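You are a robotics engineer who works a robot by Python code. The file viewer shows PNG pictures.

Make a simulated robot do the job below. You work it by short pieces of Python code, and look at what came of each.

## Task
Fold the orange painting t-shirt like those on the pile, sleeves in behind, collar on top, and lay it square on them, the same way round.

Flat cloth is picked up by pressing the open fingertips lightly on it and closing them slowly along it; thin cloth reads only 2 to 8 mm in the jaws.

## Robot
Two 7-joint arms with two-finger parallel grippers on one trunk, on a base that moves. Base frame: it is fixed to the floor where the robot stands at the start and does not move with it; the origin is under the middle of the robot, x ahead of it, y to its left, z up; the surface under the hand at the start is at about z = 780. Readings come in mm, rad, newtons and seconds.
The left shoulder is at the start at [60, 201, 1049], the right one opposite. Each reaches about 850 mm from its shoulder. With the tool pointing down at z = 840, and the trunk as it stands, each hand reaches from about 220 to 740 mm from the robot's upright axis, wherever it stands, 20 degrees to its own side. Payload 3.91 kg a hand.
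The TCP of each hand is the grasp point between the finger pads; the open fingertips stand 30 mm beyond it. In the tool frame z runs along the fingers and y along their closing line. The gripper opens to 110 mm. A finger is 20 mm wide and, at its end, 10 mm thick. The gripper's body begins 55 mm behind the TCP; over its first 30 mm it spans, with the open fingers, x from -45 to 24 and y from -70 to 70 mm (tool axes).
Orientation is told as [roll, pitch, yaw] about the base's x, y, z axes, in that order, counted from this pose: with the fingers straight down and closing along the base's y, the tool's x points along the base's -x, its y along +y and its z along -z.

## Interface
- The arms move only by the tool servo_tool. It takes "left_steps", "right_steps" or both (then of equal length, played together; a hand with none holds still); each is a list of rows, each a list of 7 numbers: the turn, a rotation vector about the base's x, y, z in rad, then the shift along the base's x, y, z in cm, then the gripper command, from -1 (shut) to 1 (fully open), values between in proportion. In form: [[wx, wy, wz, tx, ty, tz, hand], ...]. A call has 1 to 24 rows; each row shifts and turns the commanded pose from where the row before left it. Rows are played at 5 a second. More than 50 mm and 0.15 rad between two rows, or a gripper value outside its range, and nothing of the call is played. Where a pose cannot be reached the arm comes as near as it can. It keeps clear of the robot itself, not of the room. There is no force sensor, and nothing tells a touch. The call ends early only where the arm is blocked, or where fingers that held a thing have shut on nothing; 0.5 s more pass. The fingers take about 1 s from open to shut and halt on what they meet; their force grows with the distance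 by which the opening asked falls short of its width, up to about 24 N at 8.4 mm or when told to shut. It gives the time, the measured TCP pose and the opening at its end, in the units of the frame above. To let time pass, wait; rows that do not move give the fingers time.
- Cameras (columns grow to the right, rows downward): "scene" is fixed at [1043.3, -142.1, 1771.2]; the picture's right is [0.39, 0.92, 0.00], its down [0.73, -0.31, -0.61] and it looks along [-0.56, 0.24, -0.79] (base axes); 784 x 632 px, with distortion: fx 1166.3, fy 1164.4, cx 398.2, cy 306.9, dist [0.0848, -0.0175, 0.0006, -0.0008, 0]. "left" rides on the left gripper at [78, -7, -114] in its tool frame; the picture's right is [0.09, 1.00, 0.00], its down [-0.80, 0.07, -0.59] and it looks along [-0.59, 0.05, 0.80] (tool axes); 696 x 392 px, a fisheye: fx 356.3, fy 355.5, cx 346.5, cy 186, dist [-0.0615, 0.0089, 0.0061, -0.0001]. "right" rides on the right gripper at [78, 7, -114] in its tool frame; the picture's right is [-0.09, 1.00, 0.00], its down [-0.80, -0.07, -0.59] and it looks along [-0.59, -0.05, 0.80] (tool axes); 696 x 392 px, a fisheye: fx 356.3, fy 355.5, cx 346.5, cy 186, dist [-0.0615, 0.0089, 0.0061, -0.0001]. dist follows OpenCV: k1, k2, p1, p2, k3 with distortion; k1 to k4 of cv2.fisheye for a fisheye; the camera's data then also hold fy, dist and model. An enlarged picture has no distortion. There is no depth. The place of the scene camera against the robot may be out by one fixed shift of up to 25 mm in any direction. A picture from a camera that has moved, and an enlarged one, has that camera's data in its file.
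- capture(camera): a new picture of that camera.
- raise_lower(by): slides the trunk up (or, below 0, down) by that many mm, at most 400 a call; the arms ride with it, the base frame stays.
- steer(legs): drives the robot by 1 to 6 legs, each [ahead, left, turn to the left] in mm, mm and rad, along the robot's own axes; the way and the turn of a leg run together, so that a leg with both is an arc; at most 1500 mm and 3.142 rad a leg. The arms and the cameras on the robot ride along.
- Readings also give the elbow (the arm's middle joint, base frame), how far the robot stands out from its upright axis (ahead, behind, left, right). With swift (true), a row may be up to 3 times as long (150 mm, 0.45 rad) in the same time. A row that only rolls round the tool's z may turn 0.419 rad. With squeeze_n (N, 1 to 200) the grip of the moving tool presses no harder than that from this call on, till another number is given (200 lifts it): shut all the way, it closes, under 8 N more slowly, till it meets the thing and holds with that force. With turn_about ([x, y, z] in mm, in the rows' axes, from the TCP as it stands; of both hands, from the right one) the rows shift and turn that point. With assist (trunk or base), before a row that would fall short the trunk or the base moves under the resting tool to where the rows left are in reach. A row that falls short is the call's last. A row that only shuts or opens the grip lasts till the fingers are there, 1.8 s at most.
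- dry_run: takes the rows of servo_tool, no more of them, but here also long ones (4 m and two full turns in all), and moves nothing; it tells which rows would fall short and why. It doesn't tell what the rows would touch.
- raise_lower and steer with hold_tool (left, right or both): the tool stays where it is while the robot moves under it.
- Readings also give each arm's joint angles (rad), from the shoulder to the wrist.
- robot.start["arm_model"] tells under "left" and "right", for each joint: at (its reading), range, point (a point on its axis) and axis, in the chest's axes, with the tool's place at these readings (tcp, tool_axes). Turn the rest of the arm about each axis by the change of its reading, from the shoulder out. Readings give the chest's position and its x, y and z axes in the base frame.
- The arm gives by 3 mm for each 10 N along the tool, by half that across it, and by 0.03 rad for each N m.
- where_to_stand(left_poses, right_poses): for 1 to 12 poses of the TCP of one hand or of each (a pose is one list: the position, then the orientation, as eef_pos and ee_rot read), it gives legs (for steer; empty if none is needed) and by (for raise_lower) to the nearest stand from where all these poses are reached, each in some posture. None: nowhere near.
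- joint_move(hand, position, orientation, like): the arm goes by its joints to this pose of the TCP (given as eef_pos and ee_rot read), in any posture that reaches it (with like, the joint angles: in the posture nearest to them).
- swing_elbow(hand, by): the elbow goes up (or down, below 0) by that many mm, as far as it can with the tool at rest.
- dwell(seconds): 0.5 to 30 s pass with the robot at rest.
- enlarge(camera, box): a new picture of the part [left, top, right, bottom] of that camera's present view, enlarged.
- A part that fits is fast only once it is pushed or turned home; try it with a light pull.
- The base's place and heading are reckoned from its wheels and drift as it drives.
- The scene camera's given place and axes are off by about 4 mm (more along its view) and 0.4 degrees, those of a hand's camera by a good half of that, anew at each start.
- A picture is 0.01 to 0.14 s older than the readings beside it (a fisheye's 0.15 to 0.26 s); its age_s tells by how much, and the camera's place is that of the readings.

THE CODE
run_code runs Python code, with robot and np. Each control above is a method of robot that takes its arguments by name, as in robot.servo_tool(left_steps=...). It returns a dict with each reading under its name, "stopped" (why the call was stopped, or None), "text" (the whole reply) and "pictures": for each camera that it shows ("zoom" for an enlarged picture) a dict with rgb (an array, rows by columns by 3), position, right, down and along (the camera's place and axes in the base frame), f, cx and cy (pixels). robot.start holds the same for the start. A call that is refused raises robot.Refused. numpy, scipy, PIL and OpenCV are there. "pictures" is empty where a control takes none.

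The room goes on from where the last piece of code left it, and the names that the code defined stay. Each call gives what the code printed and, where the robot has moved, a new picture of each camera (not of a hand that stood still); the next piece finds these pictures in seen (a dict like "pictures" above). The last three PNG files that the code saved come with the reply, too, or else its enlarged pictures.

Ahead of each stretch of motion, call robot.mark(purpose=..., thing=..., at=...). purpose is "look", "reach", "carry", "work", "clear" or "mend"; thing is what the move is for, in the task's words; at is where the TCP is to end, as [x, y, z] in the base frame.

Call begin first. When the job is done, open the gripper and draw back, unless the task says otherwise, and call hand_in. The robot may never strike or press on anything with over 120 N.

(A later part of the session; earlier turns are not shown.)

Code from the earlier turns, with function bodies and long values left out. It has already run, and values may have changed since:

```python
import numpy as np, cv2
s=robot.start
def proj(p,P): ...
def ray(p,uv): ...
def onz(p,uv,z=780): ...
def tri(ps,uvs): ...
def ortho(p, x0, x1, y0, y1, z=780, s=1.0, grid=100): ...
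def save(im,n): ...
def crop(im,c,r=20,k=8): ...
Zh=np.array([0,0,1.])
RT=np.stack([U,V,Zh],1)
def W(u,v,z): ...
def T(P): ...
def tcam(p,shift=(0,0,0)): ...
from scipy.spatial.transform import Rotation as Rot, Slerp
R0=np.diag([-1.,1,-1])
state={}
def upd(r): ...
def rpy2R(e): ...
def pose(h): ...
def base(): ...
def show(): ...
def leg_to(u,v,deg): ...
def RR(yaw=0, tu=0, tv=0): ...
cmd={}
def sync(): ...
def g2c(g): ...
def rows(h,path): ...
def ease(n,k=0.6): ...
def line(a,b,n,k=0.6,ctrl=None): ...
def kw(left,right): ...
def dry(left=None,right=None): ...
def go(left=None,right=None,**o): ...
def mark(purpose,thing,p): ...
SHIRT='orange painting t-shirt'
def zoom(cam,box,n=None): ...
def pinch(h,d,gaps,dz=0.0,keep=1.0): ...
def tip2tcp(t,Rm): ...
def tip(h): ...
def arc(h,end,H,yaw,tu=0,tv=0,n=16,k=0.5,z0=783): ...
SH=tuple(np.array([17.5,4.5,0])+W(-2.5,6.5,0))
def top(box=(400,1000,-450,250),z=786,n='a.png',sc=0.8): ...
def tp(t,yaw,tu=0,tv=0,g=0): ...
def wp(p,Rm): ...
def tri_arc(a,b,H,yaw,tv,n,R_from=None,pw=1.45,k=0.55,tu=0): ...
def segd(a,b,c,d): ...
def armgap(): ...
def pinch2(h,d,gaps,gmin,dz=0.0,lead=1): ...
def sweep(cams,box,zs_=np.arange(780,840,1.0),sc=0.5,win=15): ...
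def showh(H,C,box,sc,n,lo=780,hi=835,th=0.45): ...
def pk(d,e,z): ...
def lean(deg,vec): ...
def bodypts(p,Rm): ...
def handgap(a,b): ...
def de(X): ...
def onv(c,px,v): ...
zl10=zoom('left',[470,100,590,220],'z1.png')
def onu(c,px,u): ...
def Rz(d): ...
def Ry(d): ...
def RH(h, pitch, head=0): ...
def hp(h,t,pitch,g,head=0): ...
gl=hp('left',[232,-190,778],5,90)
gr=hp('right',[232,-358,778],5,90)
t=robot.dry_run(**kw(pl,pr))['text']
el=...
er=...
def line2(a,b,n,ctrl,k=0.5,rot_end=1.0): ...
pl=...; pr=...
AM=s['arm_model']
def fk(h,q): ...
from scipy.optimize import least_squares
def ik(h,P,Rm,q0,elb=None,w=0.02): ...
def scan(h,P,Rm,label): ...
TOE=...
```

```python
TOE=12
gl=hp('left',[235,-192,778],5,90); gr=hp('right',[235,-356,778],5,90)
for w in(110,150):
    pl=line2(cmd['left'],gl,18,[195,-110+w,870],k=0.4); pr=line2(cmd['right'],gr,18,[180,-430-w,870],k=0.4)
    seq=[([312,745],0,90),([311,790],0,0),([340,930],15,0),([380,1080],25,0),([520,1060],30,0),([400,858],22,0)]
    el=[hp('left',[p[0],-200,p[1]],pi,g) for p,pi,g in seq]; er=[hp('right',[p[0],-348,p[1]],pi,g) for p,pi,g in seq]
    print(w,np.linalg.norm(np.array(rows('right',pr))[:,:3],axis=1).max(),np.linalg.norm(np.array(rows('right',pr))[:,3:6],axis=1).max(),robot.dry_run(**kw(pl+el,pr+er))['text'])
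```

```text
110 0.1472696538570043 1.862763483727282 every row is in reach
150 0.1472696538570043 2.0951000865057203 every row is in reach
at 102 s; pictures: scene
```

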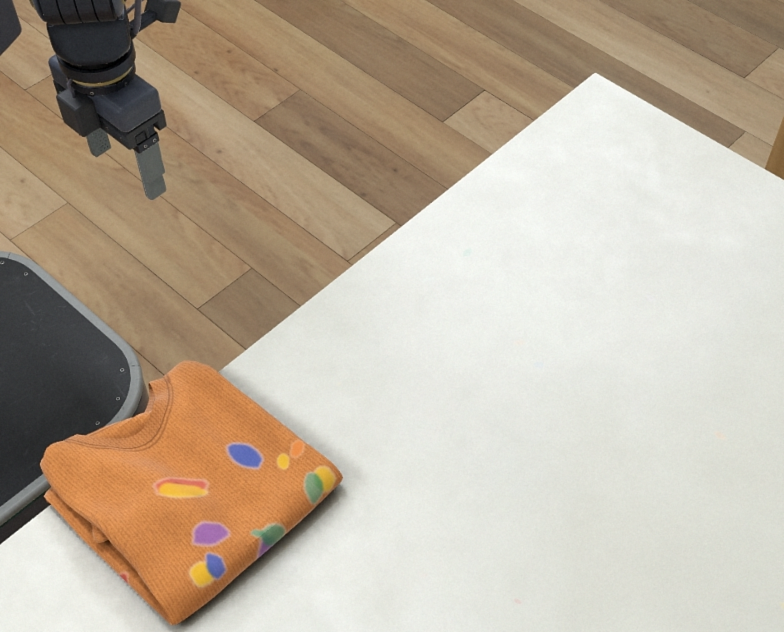

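```python
w=130
pl=line2(cmd['left'],gl,19,[195,-110+w,870],k=0.45); pr=line2(cmd['right'],gr,19,[180,-430-w,870],k=0.45)
t=robot.dry_run(**kw(pl,pr))['text']; print(t,max(bodypts(p[0],p[1])[:,0].max() for p in pl+pr))
if t.startswith('every'):
    mark('reach',SHIRT,pl[-1][0])
    r=go(pl,pr); show(); print(state['left_joint angles'],state['right_joint angles'])
```

```text
left hand would fall short: row 12 (row 12: the arm would meet the other arm; short by 9.0 mm and 0.052 rad; another posture of the arm reaches the last pose; with assist the robot looks for a place from which the rows are in reach) 252.62338195669838
at 102 s; pictures: scene
```

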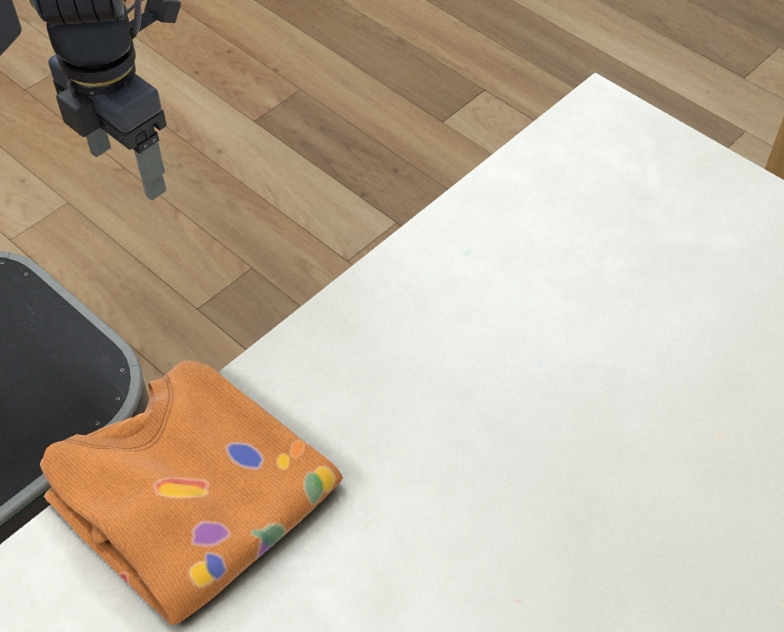

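```python
def swingpath(h,goal,n,w,toe_mid,k=0.4):
    s_=-1 if h=='left' else 1; A=cmd[h][0]; B=goal[0]; C=np.array([190,(A[1]+B[1])/2-s_*w,870]); out=[]
    yaw0=-90 if h=='left' else 0
    for t in ease(n,k):
        t=min(t,1.0); p=(1-t)**2*A+2*t*(1-t)*C+t*t*B
        az=s_*(toe_mid+(TOE-toe_mid)*t*t)            # compass direction of the fingers
        yaw=yaw0+(90*s_+s_*TOE-yaw0)*t
        Rm=Rz(az)@Ry(-85*t)@Rz(yaw-az)
        out.append((p,Rm,cmd[h][2]+(goal[2]-cmd[h][2])*t))
    return out
for w,tm in((80,25),(120,25),(160,25),(120,40),(160,15)):
    pl=swingpath('left',gl,19,w,tm); pr=swingpath('right',gr,19,w,tm)
    E={}
    for h,pa in(('left',pl),('right',pr)):
        q=np.array(state[h+'_joint angles']); E[h]=[]
        for P,Rm,g in pa:
            q,el_,e=ik(h,P,Rm,q); E[h].append(el_)
    d=np.linalg.norm(np.array(E['left'])-np.array(E['right']),axis=1)
    print(w,tm,'elbow gap',d.min().round(),d[-1].round(),np.linalg.norm(np.array(rows('right',pr))[:,:3],axis=1).max().round(3),np.degrees(Rot.from_matrix(pr[-1][1]@gr[1].T).magnitude()).round(1),robot.dry_run(**kw(pl,pr))['text'][:80])
```

```text
80 25 elbow gap 132.0 132.0 0.153 1.0 every row is in reach
120 25 elbow gap 145.0 145.0 0.153 1.0 every row is in reach
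160 25 elbow gap 173.0 173.0 0.153 1.0 every row is in reach
120 40 elbow gap 276.0 276.0 0.161 1.0 every row is in reach
160 15 elbow gap 129.0 129.0 0.15 1.0 every row is in reach
at 102 s; pictures: scene
```

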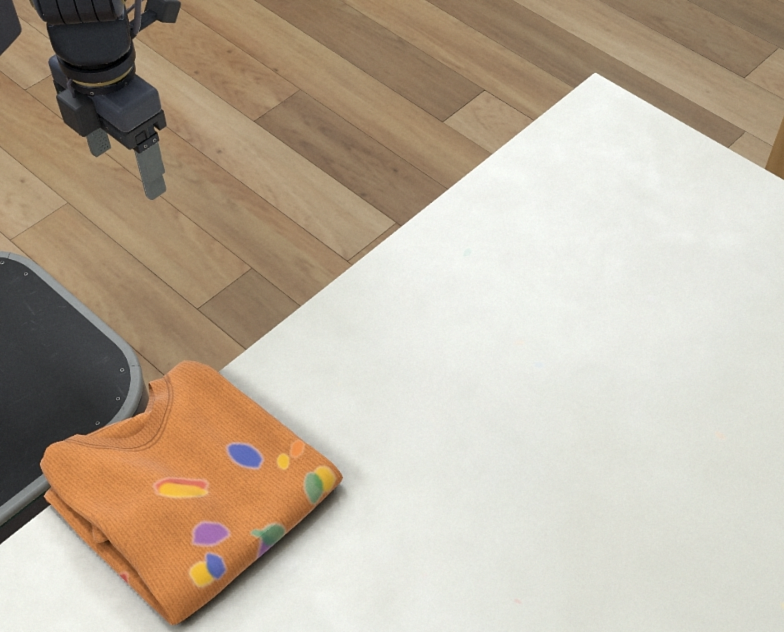

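```python
pl=swingpath('left',gl,21,110,42); pr=swingpath('right',gr,21,110,42); pl[-1]=gl; pr[-1]=gr
print(np.linalg.norm(np.array(rows('right',pr))[:,:3],axis=1).max(),min(handgap(a,b) for a,b in zip(pl,pr)),max(bodypts(p[0],p[1])[:,0].max() for p in pl+pr))
t=robot.dry_run(**kw(pl,pr))['text']; print(t)
if t.startswith('every'):
    mark('reach',SHIRT,pl[-1][0])
    r=go(pl,pr); show(); print(state['left_joint angles'],state['right_joint angles'])
```

```text
0.14659479019379254 111.31170337297655 253.48791569228837
every row is in reach
left err [-1.6  0.2  0.7] ang [ 0.1 -0.1 -0.1] at [ 204.2 -185.6  781.3] gap 90.2
right err [-1.4 -0.4 -0.4] ang [0.  0.1 0.1] at [ 204.4 -362.6  780.2] gap 90.0
left [ 204.2 -185.6  781.3] rpy [  85.2   -0.9 -102.1] gap 90.2 elbow [ 122.  -50. 1072.]
right [ 204.4 -362.6  780.2] rpy [-85.   -1.1 102. ] gap 90.0 elbow [  75. -310. 1087.]
base (array([-270.3299135 , -276.06620196]), np.float64(-0.7838291079502233)) chest z 1127.7 stopped None t 106.9
[0.136, 1.698, -0.068, 1.826, -0.305, -1.812, -1.95] [-0.468, 1.864, -0.471, 1.813, 0.318, -1.785, -1.29]
at 107 s; pictures: scene, right, left
```

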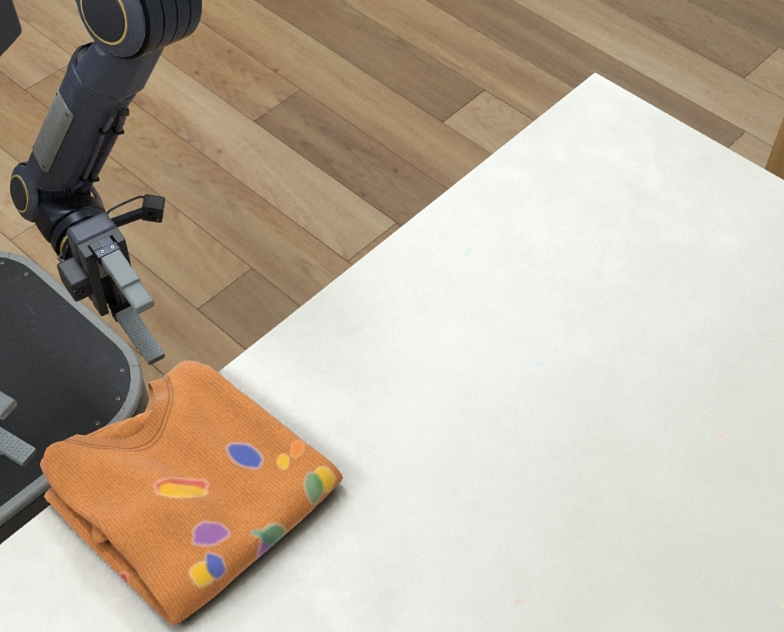

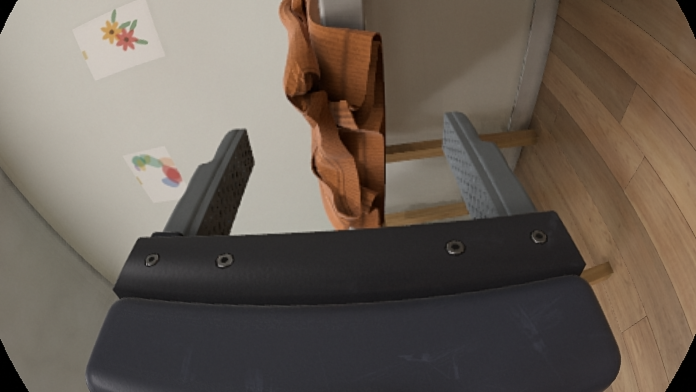

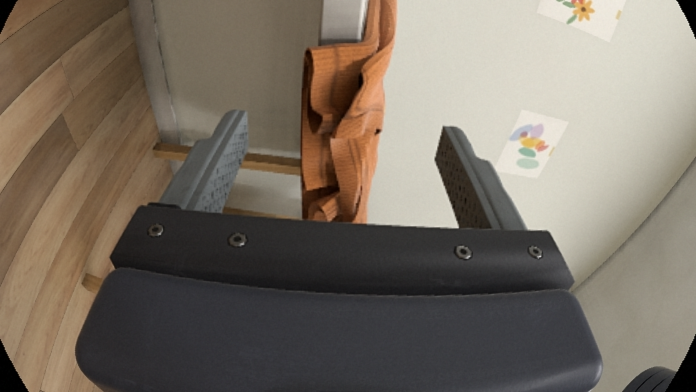

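```python
P20=dict(seen); r20=tcam(seen['right']); l20=tcam(seen['left'])
zR=zoom('right',[230,0,460,240]); zL=zoom('left',[235,0,465,240])
def view(c,pos_look,f=900,size=(900,520)):
    # upright pinhole view from the camera's place toward a point
    o=c['position']; a=np.asarray(pos_look,float)-o; a/=np.linalg.norm(a); rt=np.cross(a,Zh); rt/=np.linalg.norm(rt); dn=np.cross(a,rt)
    v={'position':o,'right':rt,'down':dn,'along':a,'f':f,'cx':size[0]/2,'cy':size[1]/2}
    X,Y=np.meshgrid(np.arange(size[0]),np.arange(size[1])); Pn=o+100*(a+((X-v['cx'])/f)[...,None]*rt+((Y-v['cy'])/f)[...,None]*dn)
    uv=proj(c,Pn).astype(np.float32); v['rgb']=cv2.remap(np.ascontiguousarray(c['rgb']),uv[...,0],uv[...,1],cv2.INTER_CUBIC); return v
vR=view(zR,[300,-315,785],1200); vL=view(zL,[300,-235,785],1200); save(vR['rgb'],'z1.png'); save(vL['rgb'],'z2.png')
print(vR['position'],vL['position'])
```

```text
[ 108.30978587 -462.38892751  781.8       ] [109.29299517 -86.65847453 781.9       ]
at 107 s; pictures: z1.png, z2.png
```

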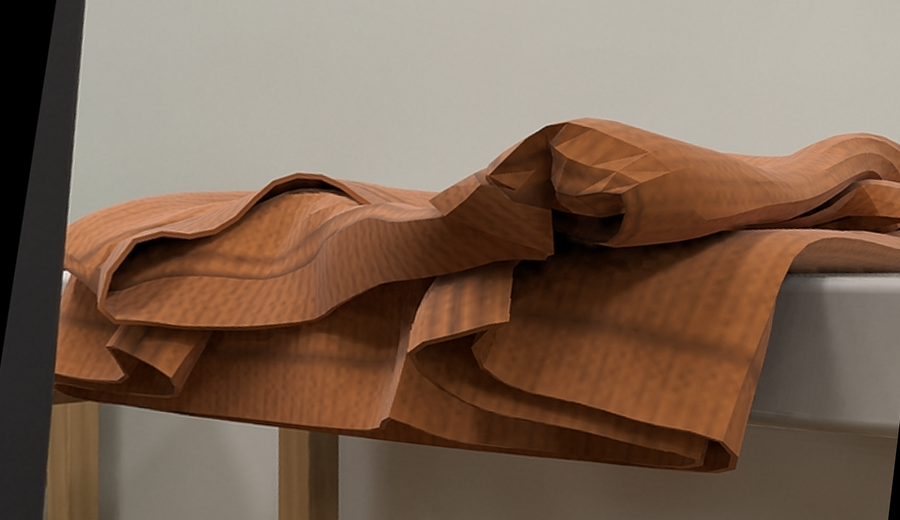

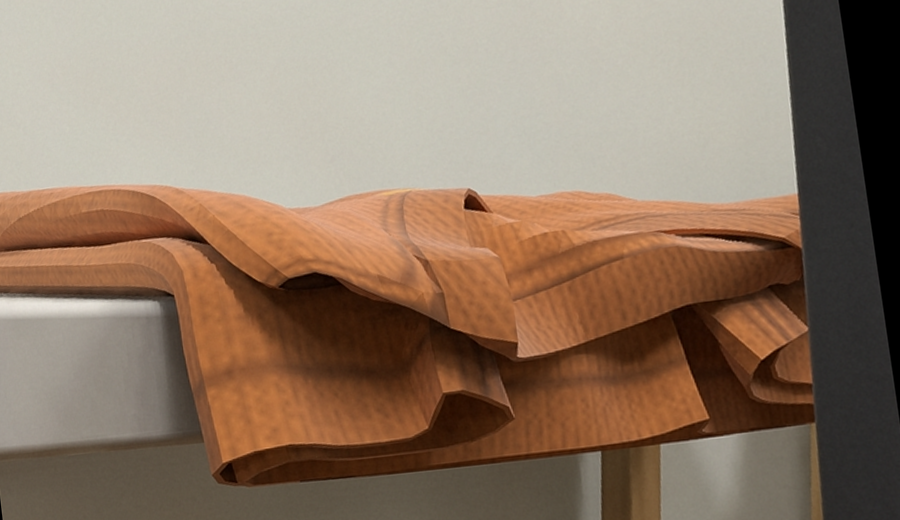

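```python
for k,a,b in[('neck L',(518,358),(105,313)),('ridge',(708,420),(385,421)),('pouch L',(445,391),(108,347)),('pouch L2',(513,416),(178,390)),('pouch R',(757,362),(409,350)),('front band',(468,189),(300,174))]:
    X,e=tri([vL,vR],[a,b]); print(k,X.round(1),np.round(e,1))
print('L corner (v=-175)',onv(vL,[(214,476),(228,485),(180,290),(175,240),(281,283)],-175).round(1))
print('R corner (v=-379)',onv(vR,[(738,460),(730,472),(785,272),(800,235)],-379).round(1))
print('R shoulder',onv(vR,[(612,245),(625,190)],-362).round(1),onv(vR,[(553,255),(553,150)],-335).round(1))
print('L shoulder',onv(vL,[(281,283)],-184).round(1))
print('edge',onu(vL,[(20,298),(170,298),(20,457),(195,441)],316).round(1),onu(vR,[(800,274),(890,275),(755,425),(885,436)],316).round(1))
X,e=tri([vL,zl10],[(214,476),(126,263)]); print('L corner',X.round(1),e)
St=tcam(seen['scene'],SH); print('scene',onz(St,[(0,545),(50,507),(222,370),(596,73)],780).round(1))
print('left fingers in scene',proj(St,[tip('left')+RH('left',5)@R0@[0,45,0],tip('left')+RH('left',5)@R0@[0,-45,0]]).round(1))
zs=zoom('scene',[90,260,210,380],'z3.png'); print(proj(zs,[pose('left')[0]+pose('left')[1]@R0@[x,y,30] for y in(45,-45) for x in(-10,10)]).round(1))
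```

```text
neck L [ 277.2 -233.   770. ] [3.4 3.4]
ridge [ 292.2 -304.2  750.5] [2. 2.]
pouch L [ 285.8 -222.6  762.6] [2.2 2.2]
pouch L2 [ 290.2 -243.1  754.7] [0.7 0.7]
pouch R [ 286.6 -315.1  764.6] [2.9 2.9]
front band [ 318.5 -254.7  804. ] [2.7 2.7]
L corner (v=-175) [[ 284.4 -175.   749.8]
 [ 279.6 -175.   749. ]
 [ 297.  -175.   779.4]
 [ 299.  -175.   787.9]
 [ 263.2 -175.   780.8]]
R corner (v=-379) [[ 294.8 -379.   751.4]
 [ 291.7 -379.   749.8]
 [ 315.1 -379.   782.5]
 [ 322.3 -379.   789.3]]
R shoulder [[ 283.1 -362.   786.9]
 [ 287.6 -362.   796.4]] [[ 307.1 -335.   785.9]
 [ 307.2 -335.   806.5]]
L shoulder [[ 278.8 -184.   780.7]]
edge [[ 316.  -154.5  778. ]
 [ 316.  -181.9  777.7]
 [ 316.  -154.6  751. ]
 [ 316.  -187.   750.9]] [[ 316.  -381.4  782.1]
 [ 316.  -397.2  781.9]
 [ 316.  -372.9  754.6]
 [ 316.  -396.2  754.5]]
L corner [ 294.3 -179.7  748. ] [0.23378723239836477, 0.23378723239838295]
scene [[ 319.8 -434.1  780. ]
 [ 320.6 -380.2  780. ]
 [ 317.7 -167.   780. ]
 [ 312.2  459.8  780. ]]
left fingers in scene [[147.  316.6]
 [156.5 362.7]]
[[321.7 315.1]
 [415.9 269.8]
 [376.6 558.9]
 [465.  514.9]]
at 107 s; pictures: z3.png
```

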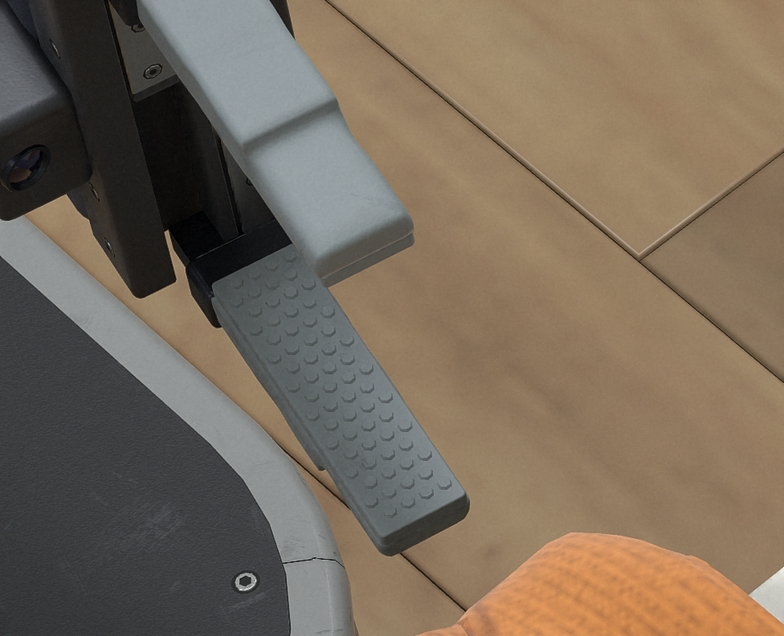

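```python
def lp(h,u,v,z,pitch,g,head=0):
    Rm=RH(h,pitch,head); n=Rz(head)@Ry(pitch)@Zh
    return (tip2tcp(np.array([u,v,z])+n*g/2,Rm),Rm,g)
st=[(243,735,4,86),(259,737,3,82),(279,739,2,78),(297,741,1,78),(308,742,0,78),(312,744,0,78),(312,748,0,78),(309,752,0,78),(305,756.5,0,78),(301,762,0,78),(297.5,768,0,78),(295,774,0,78),(294,779.5,0,78),(294,782,0,78)]
vl=np.interp(range(len(st)),[0,3],[-195,-202]); vr=np.interp(range(len(st)),[0,3],[-355.5,-353])
pl=[lp('left',u,v,z,p,g) for v,(u,z,p,g) in zip(vl,st)]; pr=[lp('right',u,v,z,p,g) for v,(u,z,p,g) in zip(vr,st)]
t=robot.dry_run(**kw(pl,pr))['text']; print(t)
if t.startswith('every'):
    mark('reach',SHIRT,pl[-1][0])
    r=go(pl,pr); show()
    zR=zoom('right',[300,0,540,240]); zL=zoom('left',[160,0,400,240])
    vR=view(zR,[295,-345,790],800); vL=view(zL,[295,-210,790],800); save(vR['rgb'],'z1.png'); save(vL['rgb'],'z2.png')
```

```text
every row is in reach
left err [-1.4 -0.8  0.5] ang [-0.1  0.2 -0.2] at [ 263.3 -196.5  821.5] gap 77.8
right err [-1.3  0.2 -0.4] ang [ 0.  -0.   0.2] at [ 263.3 -359.1  820.6] gap 78.0
left [ 263.3 -196.5  821.5] rpy [ 8.980e+01 -1.000e-01 -1.022e+02] gap 77.8 elbow [ 127.  -52. 1111.]
right [ 263.3 -359.1  820.6] rpy [-90.    0.  102.2] gap 78.0 elbow [  80. -312. 1120.]
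base (array([-270.3299135 , -276.06620196]), np.float64(-0.7838291079502233)) chest z 1127.7 stopped None t 110.3
at 110 s; pictures: scene, right, left, z1.png, z2.png
```

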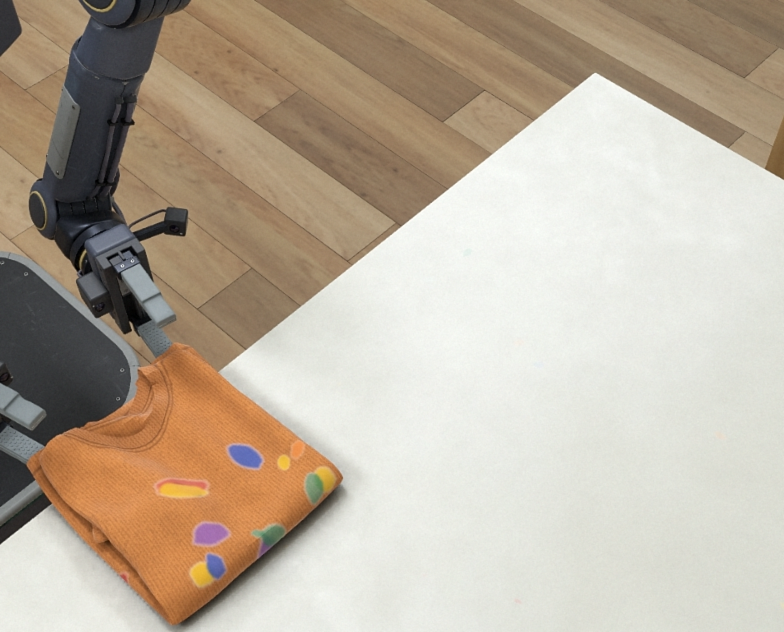

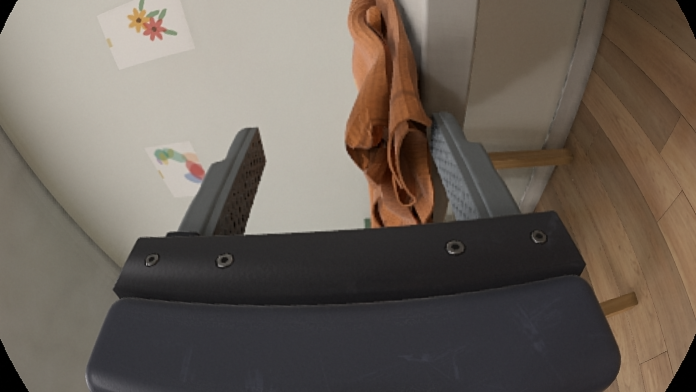

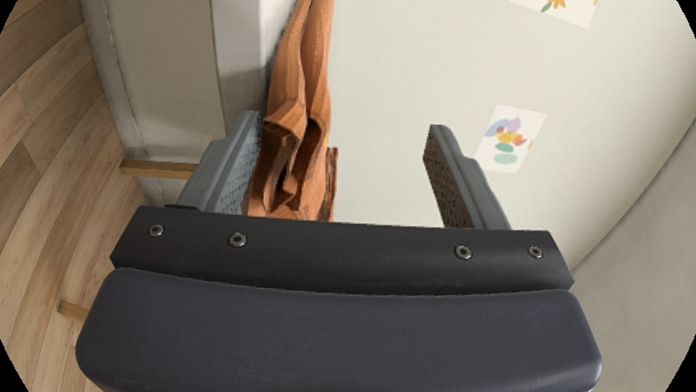

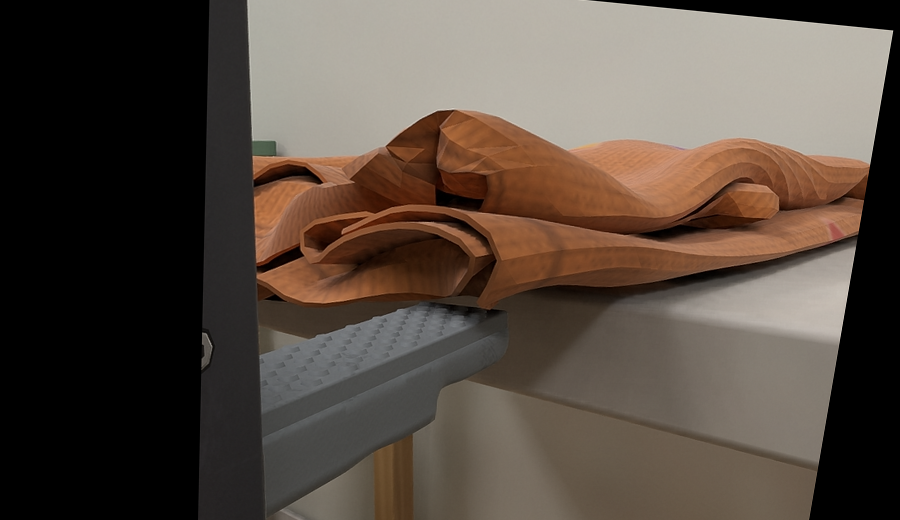

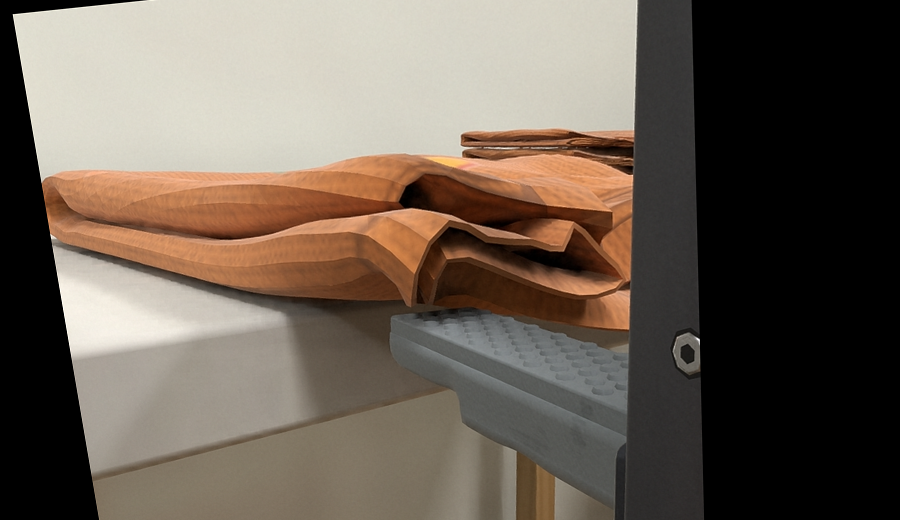

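```python
for h,v_ in(('left',vL),('right',vR)):
    p,Rm=pose(h); M=Rm@R0; ys=-1 if (M@[0,1,0])[2]>0 else 1
    c=np.array([p+M@[x,ys*39,z] for x in(-10,10) for z in(30,10)]); print(h,c.round(1).tolist(),proj(v_,c).round().tolist())
print('L edge',onz(vL,[(440,305),(470,308),(520,317),(600,328)],784.5).round(1))
print('L corner',onv(vL,[(415,303),(365,262),(300,295)],-181).round(1))
print('R edge',onz(vR,[(485,306),(440,297),(380,297),(310,303)],783.5).round(1))
print('table L',onz(vL,[(20,360),(200,330)],780).round(1),'table R',onz(vR,[(830,345),(660,318)],780).round(1))
print('table low',onz(vL,[(100,478),(400,400)],753).round(1),onz(vR,[(810,465),(500,390)],753).round(1))
zs=zoom('scene',[0,380,130,510],'z3.png'); zs2=zoom('scene',[110,290,240,420],'z2.png')
```

```text
left [[290.3, -212.7, 782.4], [270.8, -208.5, 782.5], [294.5, -193.1, 782.4], [275.0, -188.9, 782.4]] [[474.0, 296.0], [528.0, 313.0], [389.0, 306.0], [436.0, 324.0]]
right [[290.6, -343.0, 781.6], [271.0, -347.2, 781.6], [294.8, -362.5, 781.6], [275.2, -366.7, 781.6]] [[429.0, 300.0], [376.0, 317.0], [514.0, 309.0], [467.0, 328.0]]
L edge [[ 280.1 -194.2  784.5]
 [ 274.3 -196.5  784.5]
 [ 262.7 -197.7  784.5]
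 [ 248.1 -201.2  784.5]]
L corner [[ 271.3 -181.   787.9]
 [ 285.5 -181.   793.4]
 [ 308.3 -181.   784.1]]
R edge [[ 286.  -362.2  783.5]
 [ 287.2 -349.2  783.5]
 [ 279.  -340.   783.5]
 [ 265.3 -334.4  783.5]]
table L [[ 308.  -128.9  780. ]
 [ 309.  -159.8  780. ]] table R [[ 312.7 -417.7  780. ]
 [ 313.6 -385.1  780. ]]
table low [[ 317.5 -142.9  753. ]
 [ 316.8 -213.2  753. ]] [[ 324.7 -412.1  753. ]
 [ 322.9 -337.1  753. ]]
at 110 s; pictures: z3.png, z2.png
```

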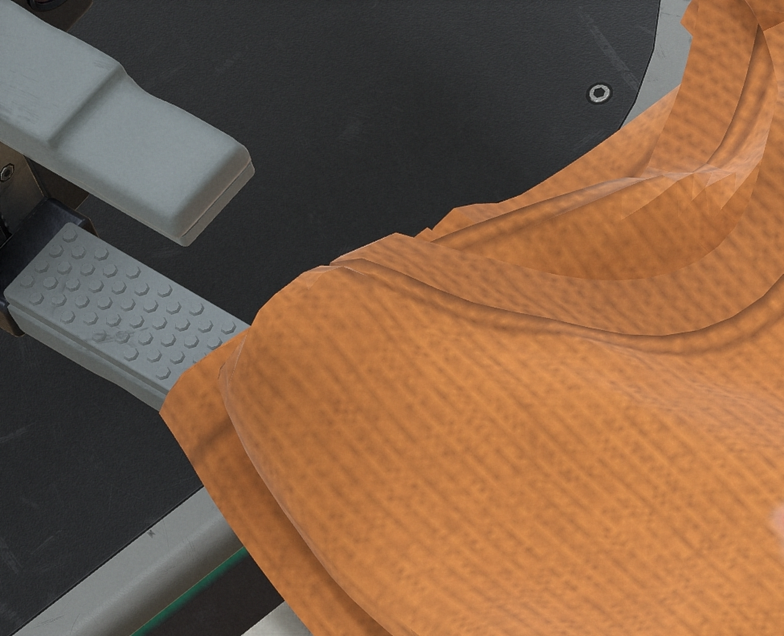

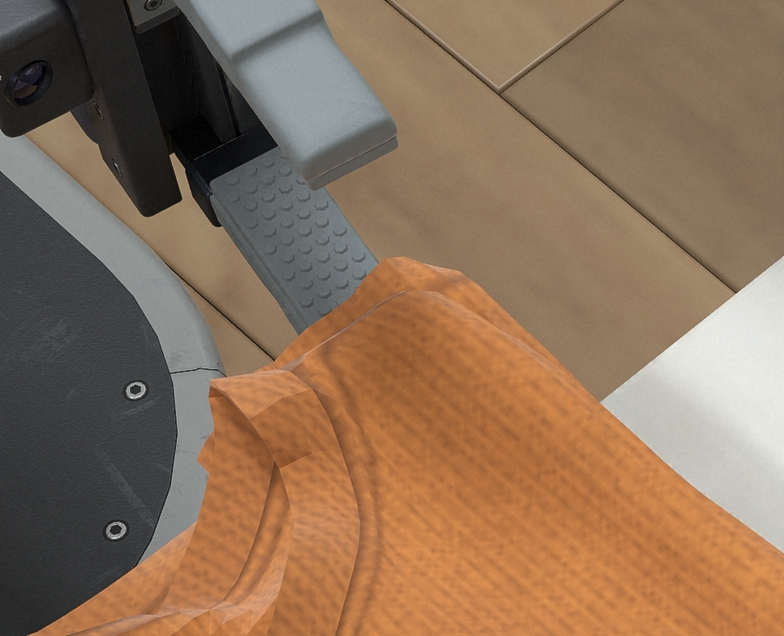

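```python
st=[(295,784,-3,78),(297,787,-6,74),(300,788,-8,70),(304,788,-8,66),(308,787,-7,62),(311.5,785,-5,58),(313.5,783,-2,54),(314,782,0,54)]
pl=[lp('left',u,-202,z,p,g) for (u,z,p,g) in st]; pr=[lp('right',u,-353,z,p,g) for (u,z,p,g) in st]
t=robot.dry_run(**kw(pl,pr))['text']; print(t)
def sideviews(lookR,lookL,f=800):
    global vR,vL
    zR=zoom('right',[270,0,510,240]); zL=zoom('left',[190,0,430,240])
    vR=view(zR,lookR,f); vL=view(zL,lookL,f); save(vR['rgb'],'z1.png'); save(vL['rgb'],'z2.png')
if t.startswith('every'):
    mark('reach',SHIRT,pl[-1][0])
    r=go(pl,pr); sideviews([300,-360,790],[300,-195,790])
```

```text
every row is in reach
left err [-1.3 -0.   0. ] ang [ 0.1 -0.  -0. ] at [ 283.3 -195.8  809. ] gap 54.2
right err [-1.1 -0.6 -0.6] ang [0.1 0.  0.2] at [ 283.5 -359.8  808.4] gap 54.0
at 113 s; pictures: scene, right, left, z1.png, z2.png
```

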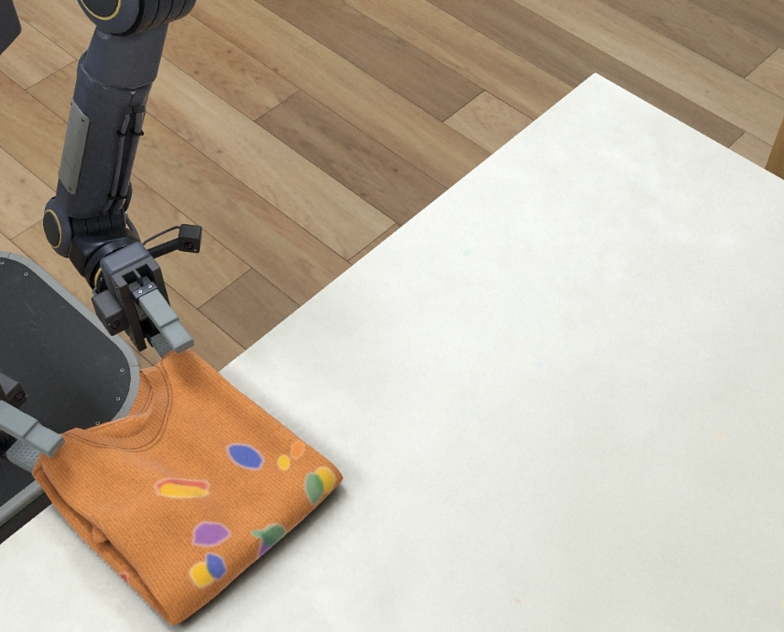

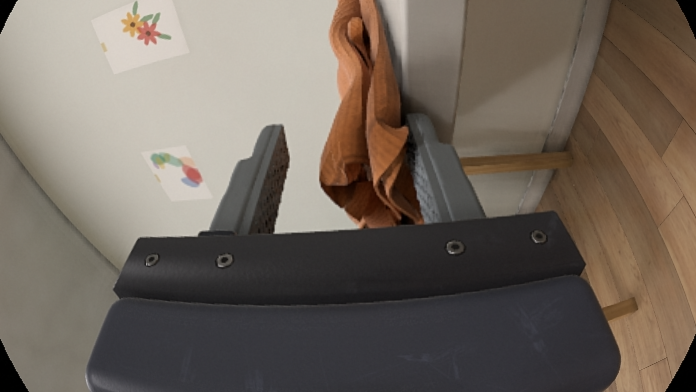

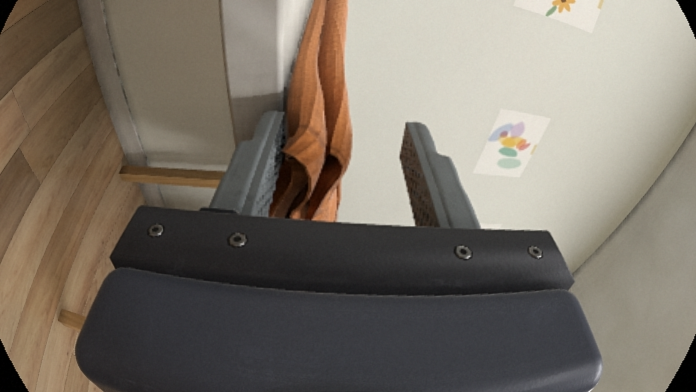

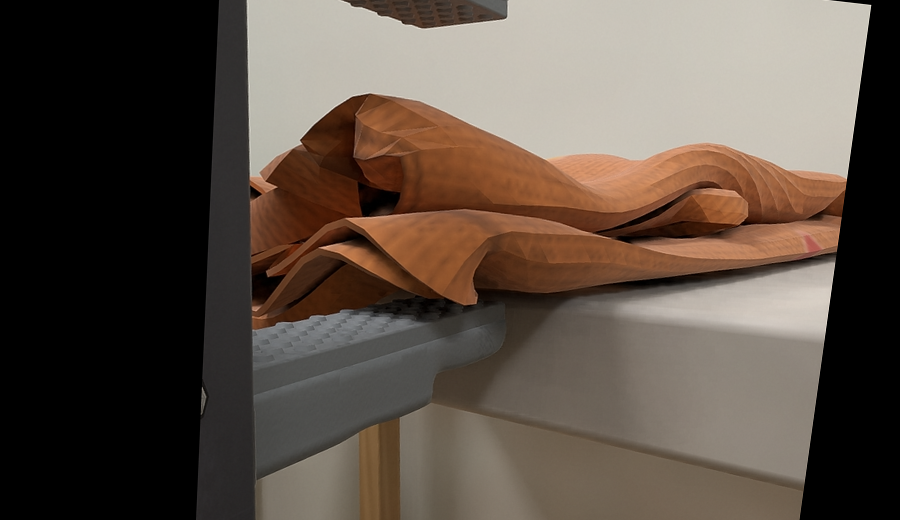

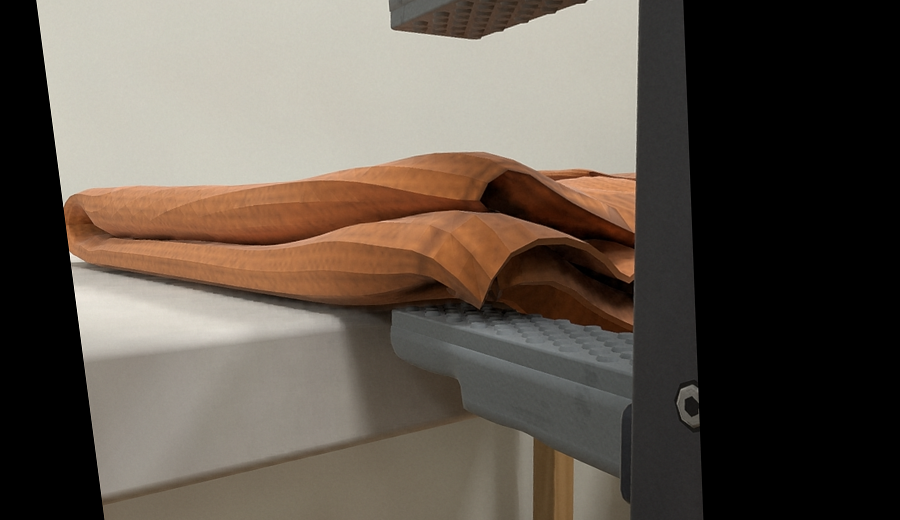

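```python
gs=[(46,46),(38,38),(30,30),(22,22),(15,15),(13,0),(13,0),(13,0)]
def clampath(h,v):
    out=[]
    for ga,gc in gs:
        P,Rm,_=lp(h,314,v,782,0,ga); out.append((P,Rm,gc))
    return out
mark('reach',SHIRT,clampath('left',-202)[-1][0])
r=go(clampath('left',-202),clampath('right',-353)); sideviews([300,-360,790],[300,-195,790]); zs=zoom('scene',[0,330,260,560],'z3.png')
```

```text
left err [-0.9 -0.2  0.2] ang [-0.1  0.1 -0. ] at [ 283.7 -195.9  788.7] gap 8.2
right err [-0.7  0.1 -0.1] ang [0.1 0.3 0.1] at [ 283.9 -359.2  788.4] gap 8.8
at 115 s; pictures: scene, right, left, z1.png, z2.png, z3.png
```

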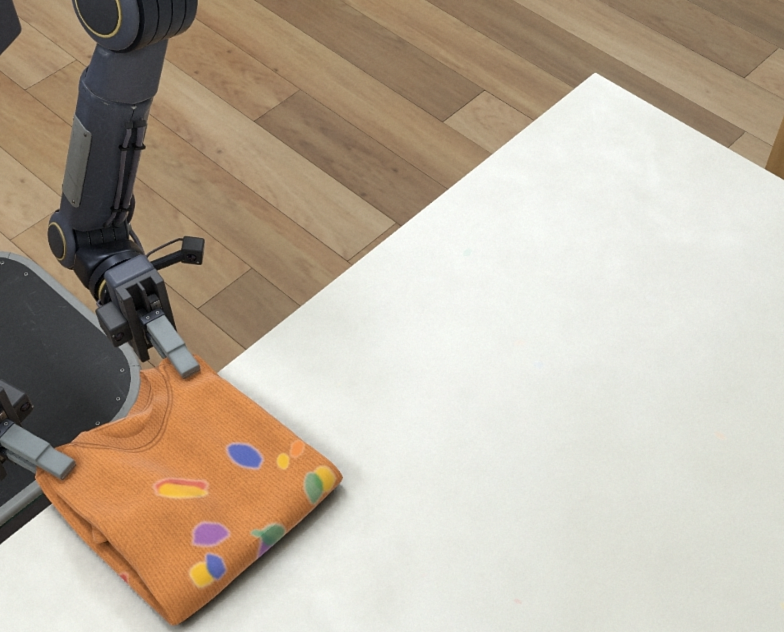

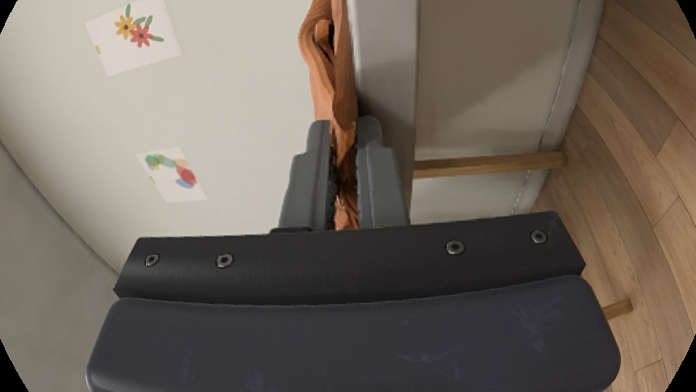

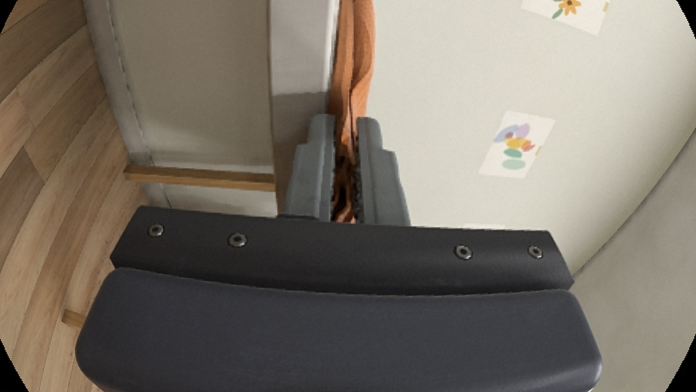

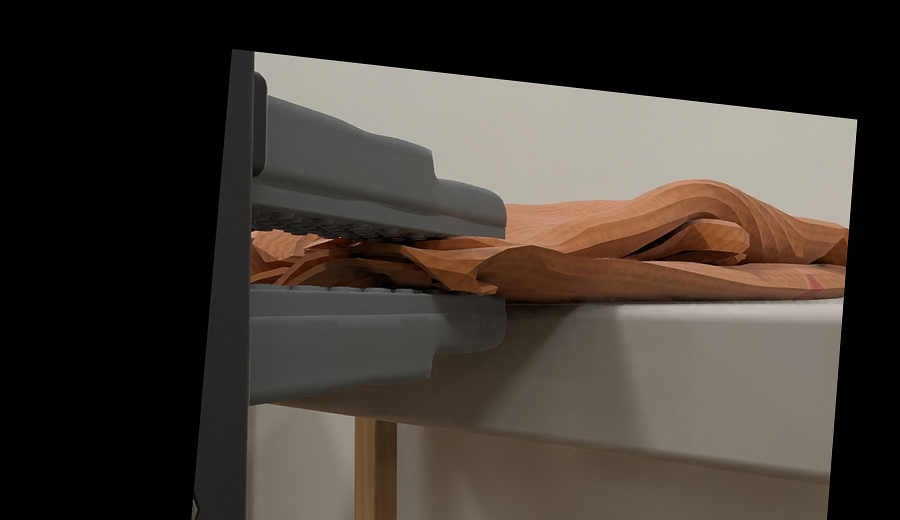

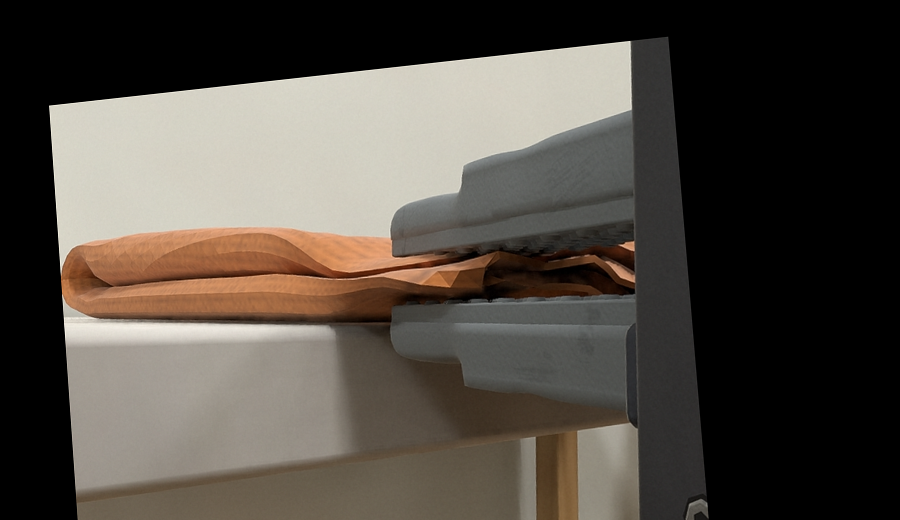

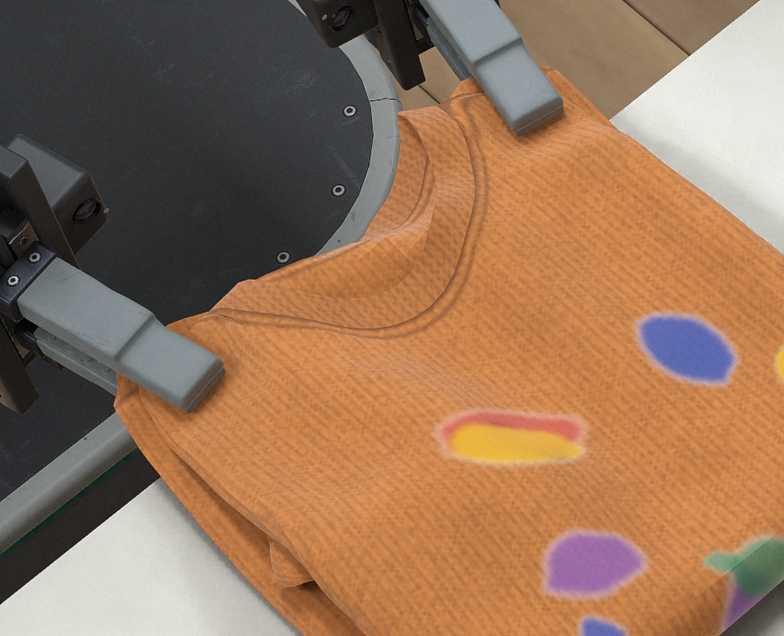

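```python
HALF=75.5
def both(c,z,pitch,head=0,g=0,half=HALF):
    l=Rz(head)@np.array([0,half,0]); c=np.array([c[0],c[1],z],float)
    return hp('left',c+l,pitch,g,head),hp('right',c-l,pitch,g,head)
def seqs(L_): return [a for a,b in L_],[b for a,b in L_]
lift=[]
for t in ease(16,0.8):
    t=min(t,1); lift.append(both((314+40*np.sin(t*np.pi/2),-277.5),788.5+(1085-788.5)*t,28*t))
pl,pr=seqs(lift)
print(robot.dry_run(**kw(pl,pr))['text'])
# the laying, as seen from a base at (85,-650,-9.5 deg), moved to the present base
b0,h0=base()
def rel(p): 
    q=Rz(h0+9.5)@np.array([p[0]-85,p[1]+650,0]); return b0+q[:2]
later=[both(rel(p),z,pi,h0) for p,z,pi in(((800,-820),1080,28),((890,-852),1070,28),((895,-853),1040,28),((850,-845),985,26),((790,-835),925,24),((740,-827),880,22),((717,-823),865,22),((650,-812),890,22))]
a,b=seqs(later); print(robot.dry_run(**kw(pl+a,pr+b))['text'])
for h,pa in(('left',pl+a),('right',pr+b)):
    q=np.array(state[h+'_joint angles'])
    for i,(P,Rm,g) in enumerate(pa):
        q,el_,e=ik(h,P,Rm,q)
        if i in(7,15,17,19,22): print(h,i+1,q.round(2),el_.round(),round(e,1))
```

```text
every row is in reach
every row is in reach
left 8 [ 0.01  1.09  0.09  1.95 -0.05 -1.18 -1.95] [  92.  -23. 1275.] 0.0
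left 16 [-0.24  0.58  0.02  1.92  0.47 -0.44 -2.19] [ -29.  -20. 1410.] 0.0
left 18 [-0.48  1.21 -0.54  0.89  0.71  0.12 -2.02] [  69. -174. 1293.] 0.0
left 20 [-0.32  1.19 -0.16  1.16  0.37 -0.28 -1.99] [  88. -127. 1281.] 0.0
left 23 [-0.25  1.31 -0.07  1.64  0.14 -0.94 -1.82] [ 106. -124. 1240.] 0.0
right 8 [-0.64  1.28 -0.65  1.94  0.06 -1.16 -1.22] [  47. -332. 1288.] 0.0
right 16 [-0.79  0.71 -0.71  1.9  -0.24 -0.38 -1.18] [ -58. -419. 1424.] 0.0
right 18 [-0.36  1.11 -0.72  1.02 -1.49 -0.34  0.18] [  70. -432. 1307.] 0.0
right 20 [-0.46  1.27 -0.92  1.27 -0.71 -0.55 -0.42] [  76. -380. 1273.] 0.0
right 23 [-0.56  1.53 -0.94  1.74 -0.12 -1.08 -0.81] [  74. -316. 1205.] 0.0
at 115 s; pictures: scene
```

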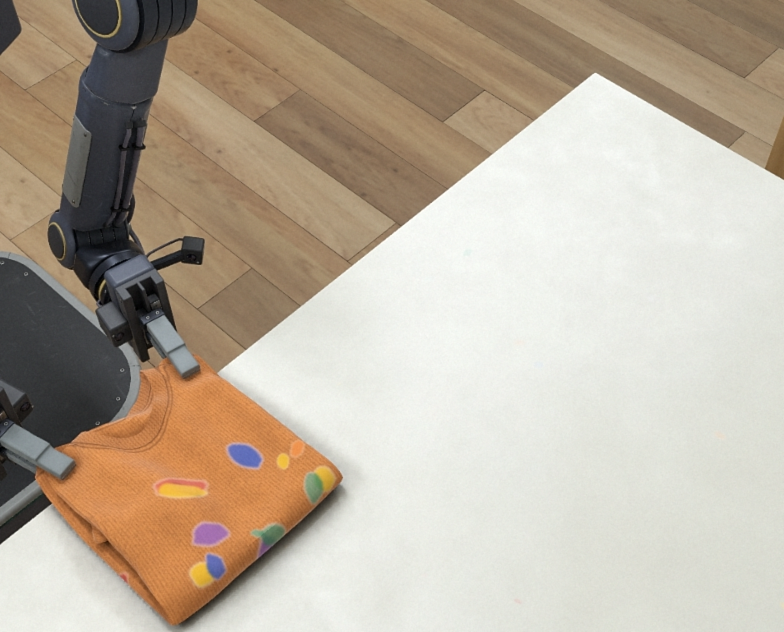

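```python
lift=[]
for t in ease(17,0.85):
    t=min(t,1); lift.append(both((313.5+45*np.sin(min(1,t*1.3)*np.pi/2)**2,-277.5),788.5+(1085-788.5)*t,28*t))
pl,pr=seqs(lift)
t=robot.dry_run(**kw(pl,pr))['text']; print(t)
if t.startswith('every'):
    mark('carry',SHIRT,pl[-1][0])
    r=go(pl,pr); show(); zs=zoom('scene',[20,150,320,450],'z3.png')
```

```text
every row is in reach
left err [-1.7 -0.7  0.6] ang [-0.  -0.2  0.1] at [ 330.8 -196.4 1099.4] gap 8.0
right err [-1.  -0.1  0.3] ang [0.  0.1 0.2] at [ 331.6 -359.4 1099.1] gap 8.5
left [ 330.8 -196.4 1099.4] rpy [  62.7   -5.6 -100.6] gap 8.0 elbow [ -31.  -19. 1409.]
right [ 331.6 -359.4 1099.1] rpy [-62.4  -5.7 100.8] gap 8.5 elbow [ -60. -419. 1423.]
base (array([-270.3299135 , -276.06620196]), np.float64(-0.7838291079502233)) chest z 1128.1 stopped None t 118.6
at 119 s; pictures: scene, right, left, z3.png
```

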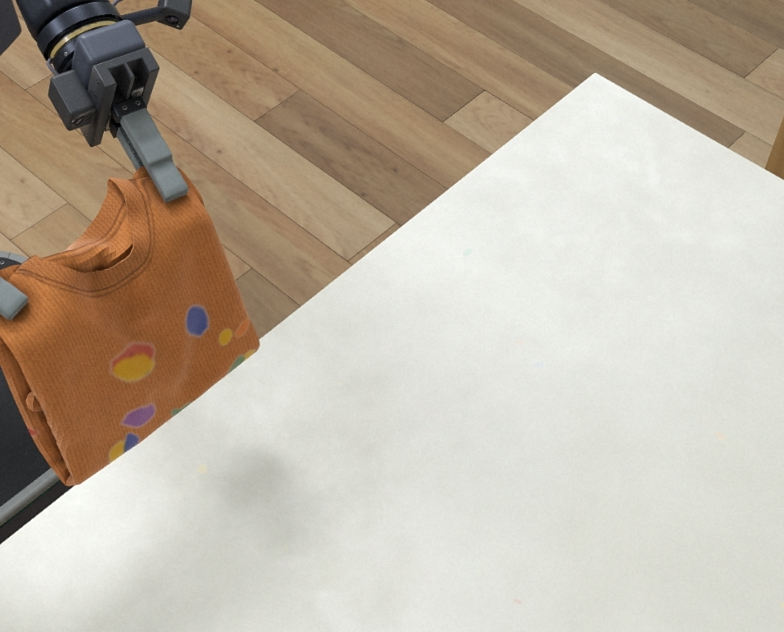

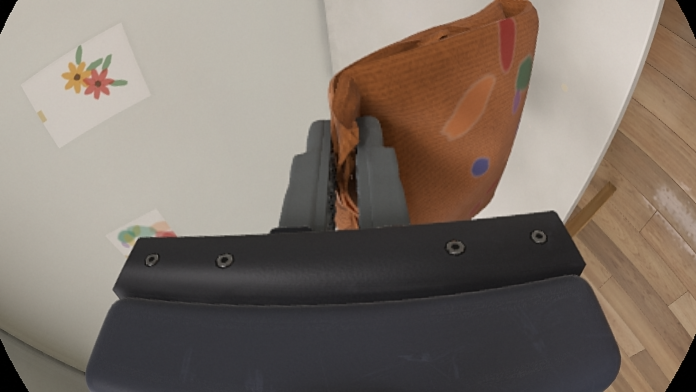

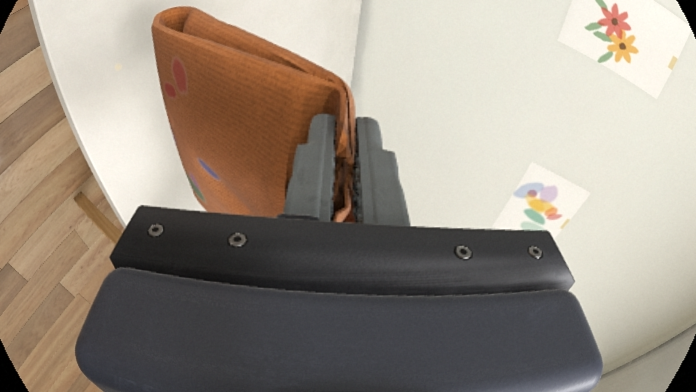

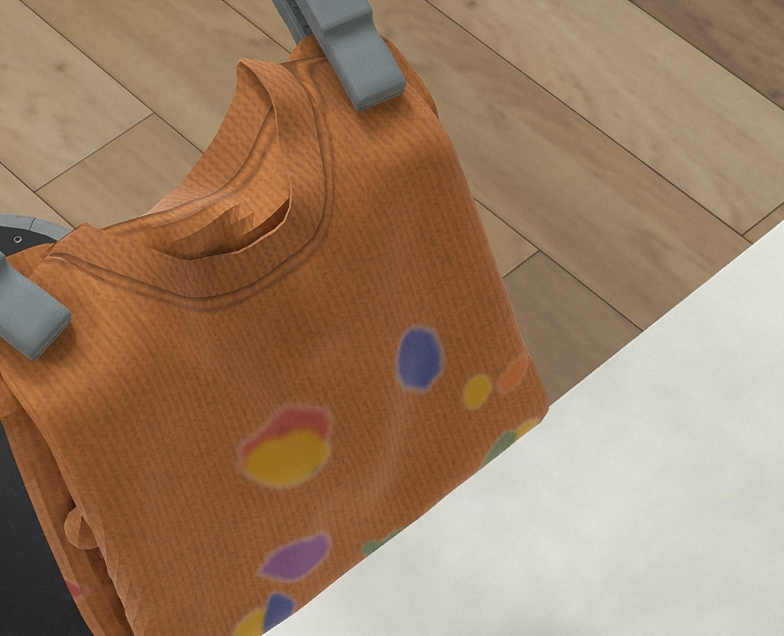

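```python
P21=dict(seen); r21=tcam(seen['right']); l21=tcam(seen['left']); St=tcam(seen['scene'],SH)
print('L bottom',tri([l21,St],[(170,9),(259,347)]),'R bottom',tri([r21,St],[(522,0),(73,485)]))
print('hem-side spot',tri([l21,r21],[(209,169),(480,167)]))
ph=-9.5; av=Rz(ph)@[1,0,0]; lv=Rz(ph)@[0,1,0]; N0=np.array([667,-815,0.])
pile=[N0+a*av+b*lv+[0,0,z] for a,b,z in((20,103,838),(244,103,838),(244,-103,838),(20,-103,838),(0,57,833),(0,-57,833))]
ims=[]
for (su,sv) in((85,-650),(85,-720)):
    row=[]
    for c in(r21,l21):
        Pn=[np.r_[b0+(Rz(h0-ph)@(p-[su,sv,0]))[:2],p[2]] for p in pile]; uv=proj(c,Pn)
        im=cv2.copyMakeBorder(c['rgb'],120,0,0,0,0).copy(); pts=(uv+[0,120]).astype(np.int32); cv2.polylines(im,[pts[:4]],True,(0,255,0),2)
        for p in pts[4:]: cv2.circle(im,tuple(map(int,p)),4,(0,0,255),-1)
        row.append(im)
    ims.append(np.hstack(row))
save(np.vstack(ims),'b.png')
```

```text
L bottom (array([ 397.99932372, -177.44109635,  907.03170582]), [3.9380027718148463, 3.938002771814946]) R bottom (array([ 396.15144132, -378.49008544,  908.4206347 ]), [3.3710145979481947, 3.371014597948038])
hem-side spot (array([ 352.33289886, -277.56706426,  982.53251963]), [1.4043848325102635, 1.404384832509831])
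at 119 s; pictures: b.png
```

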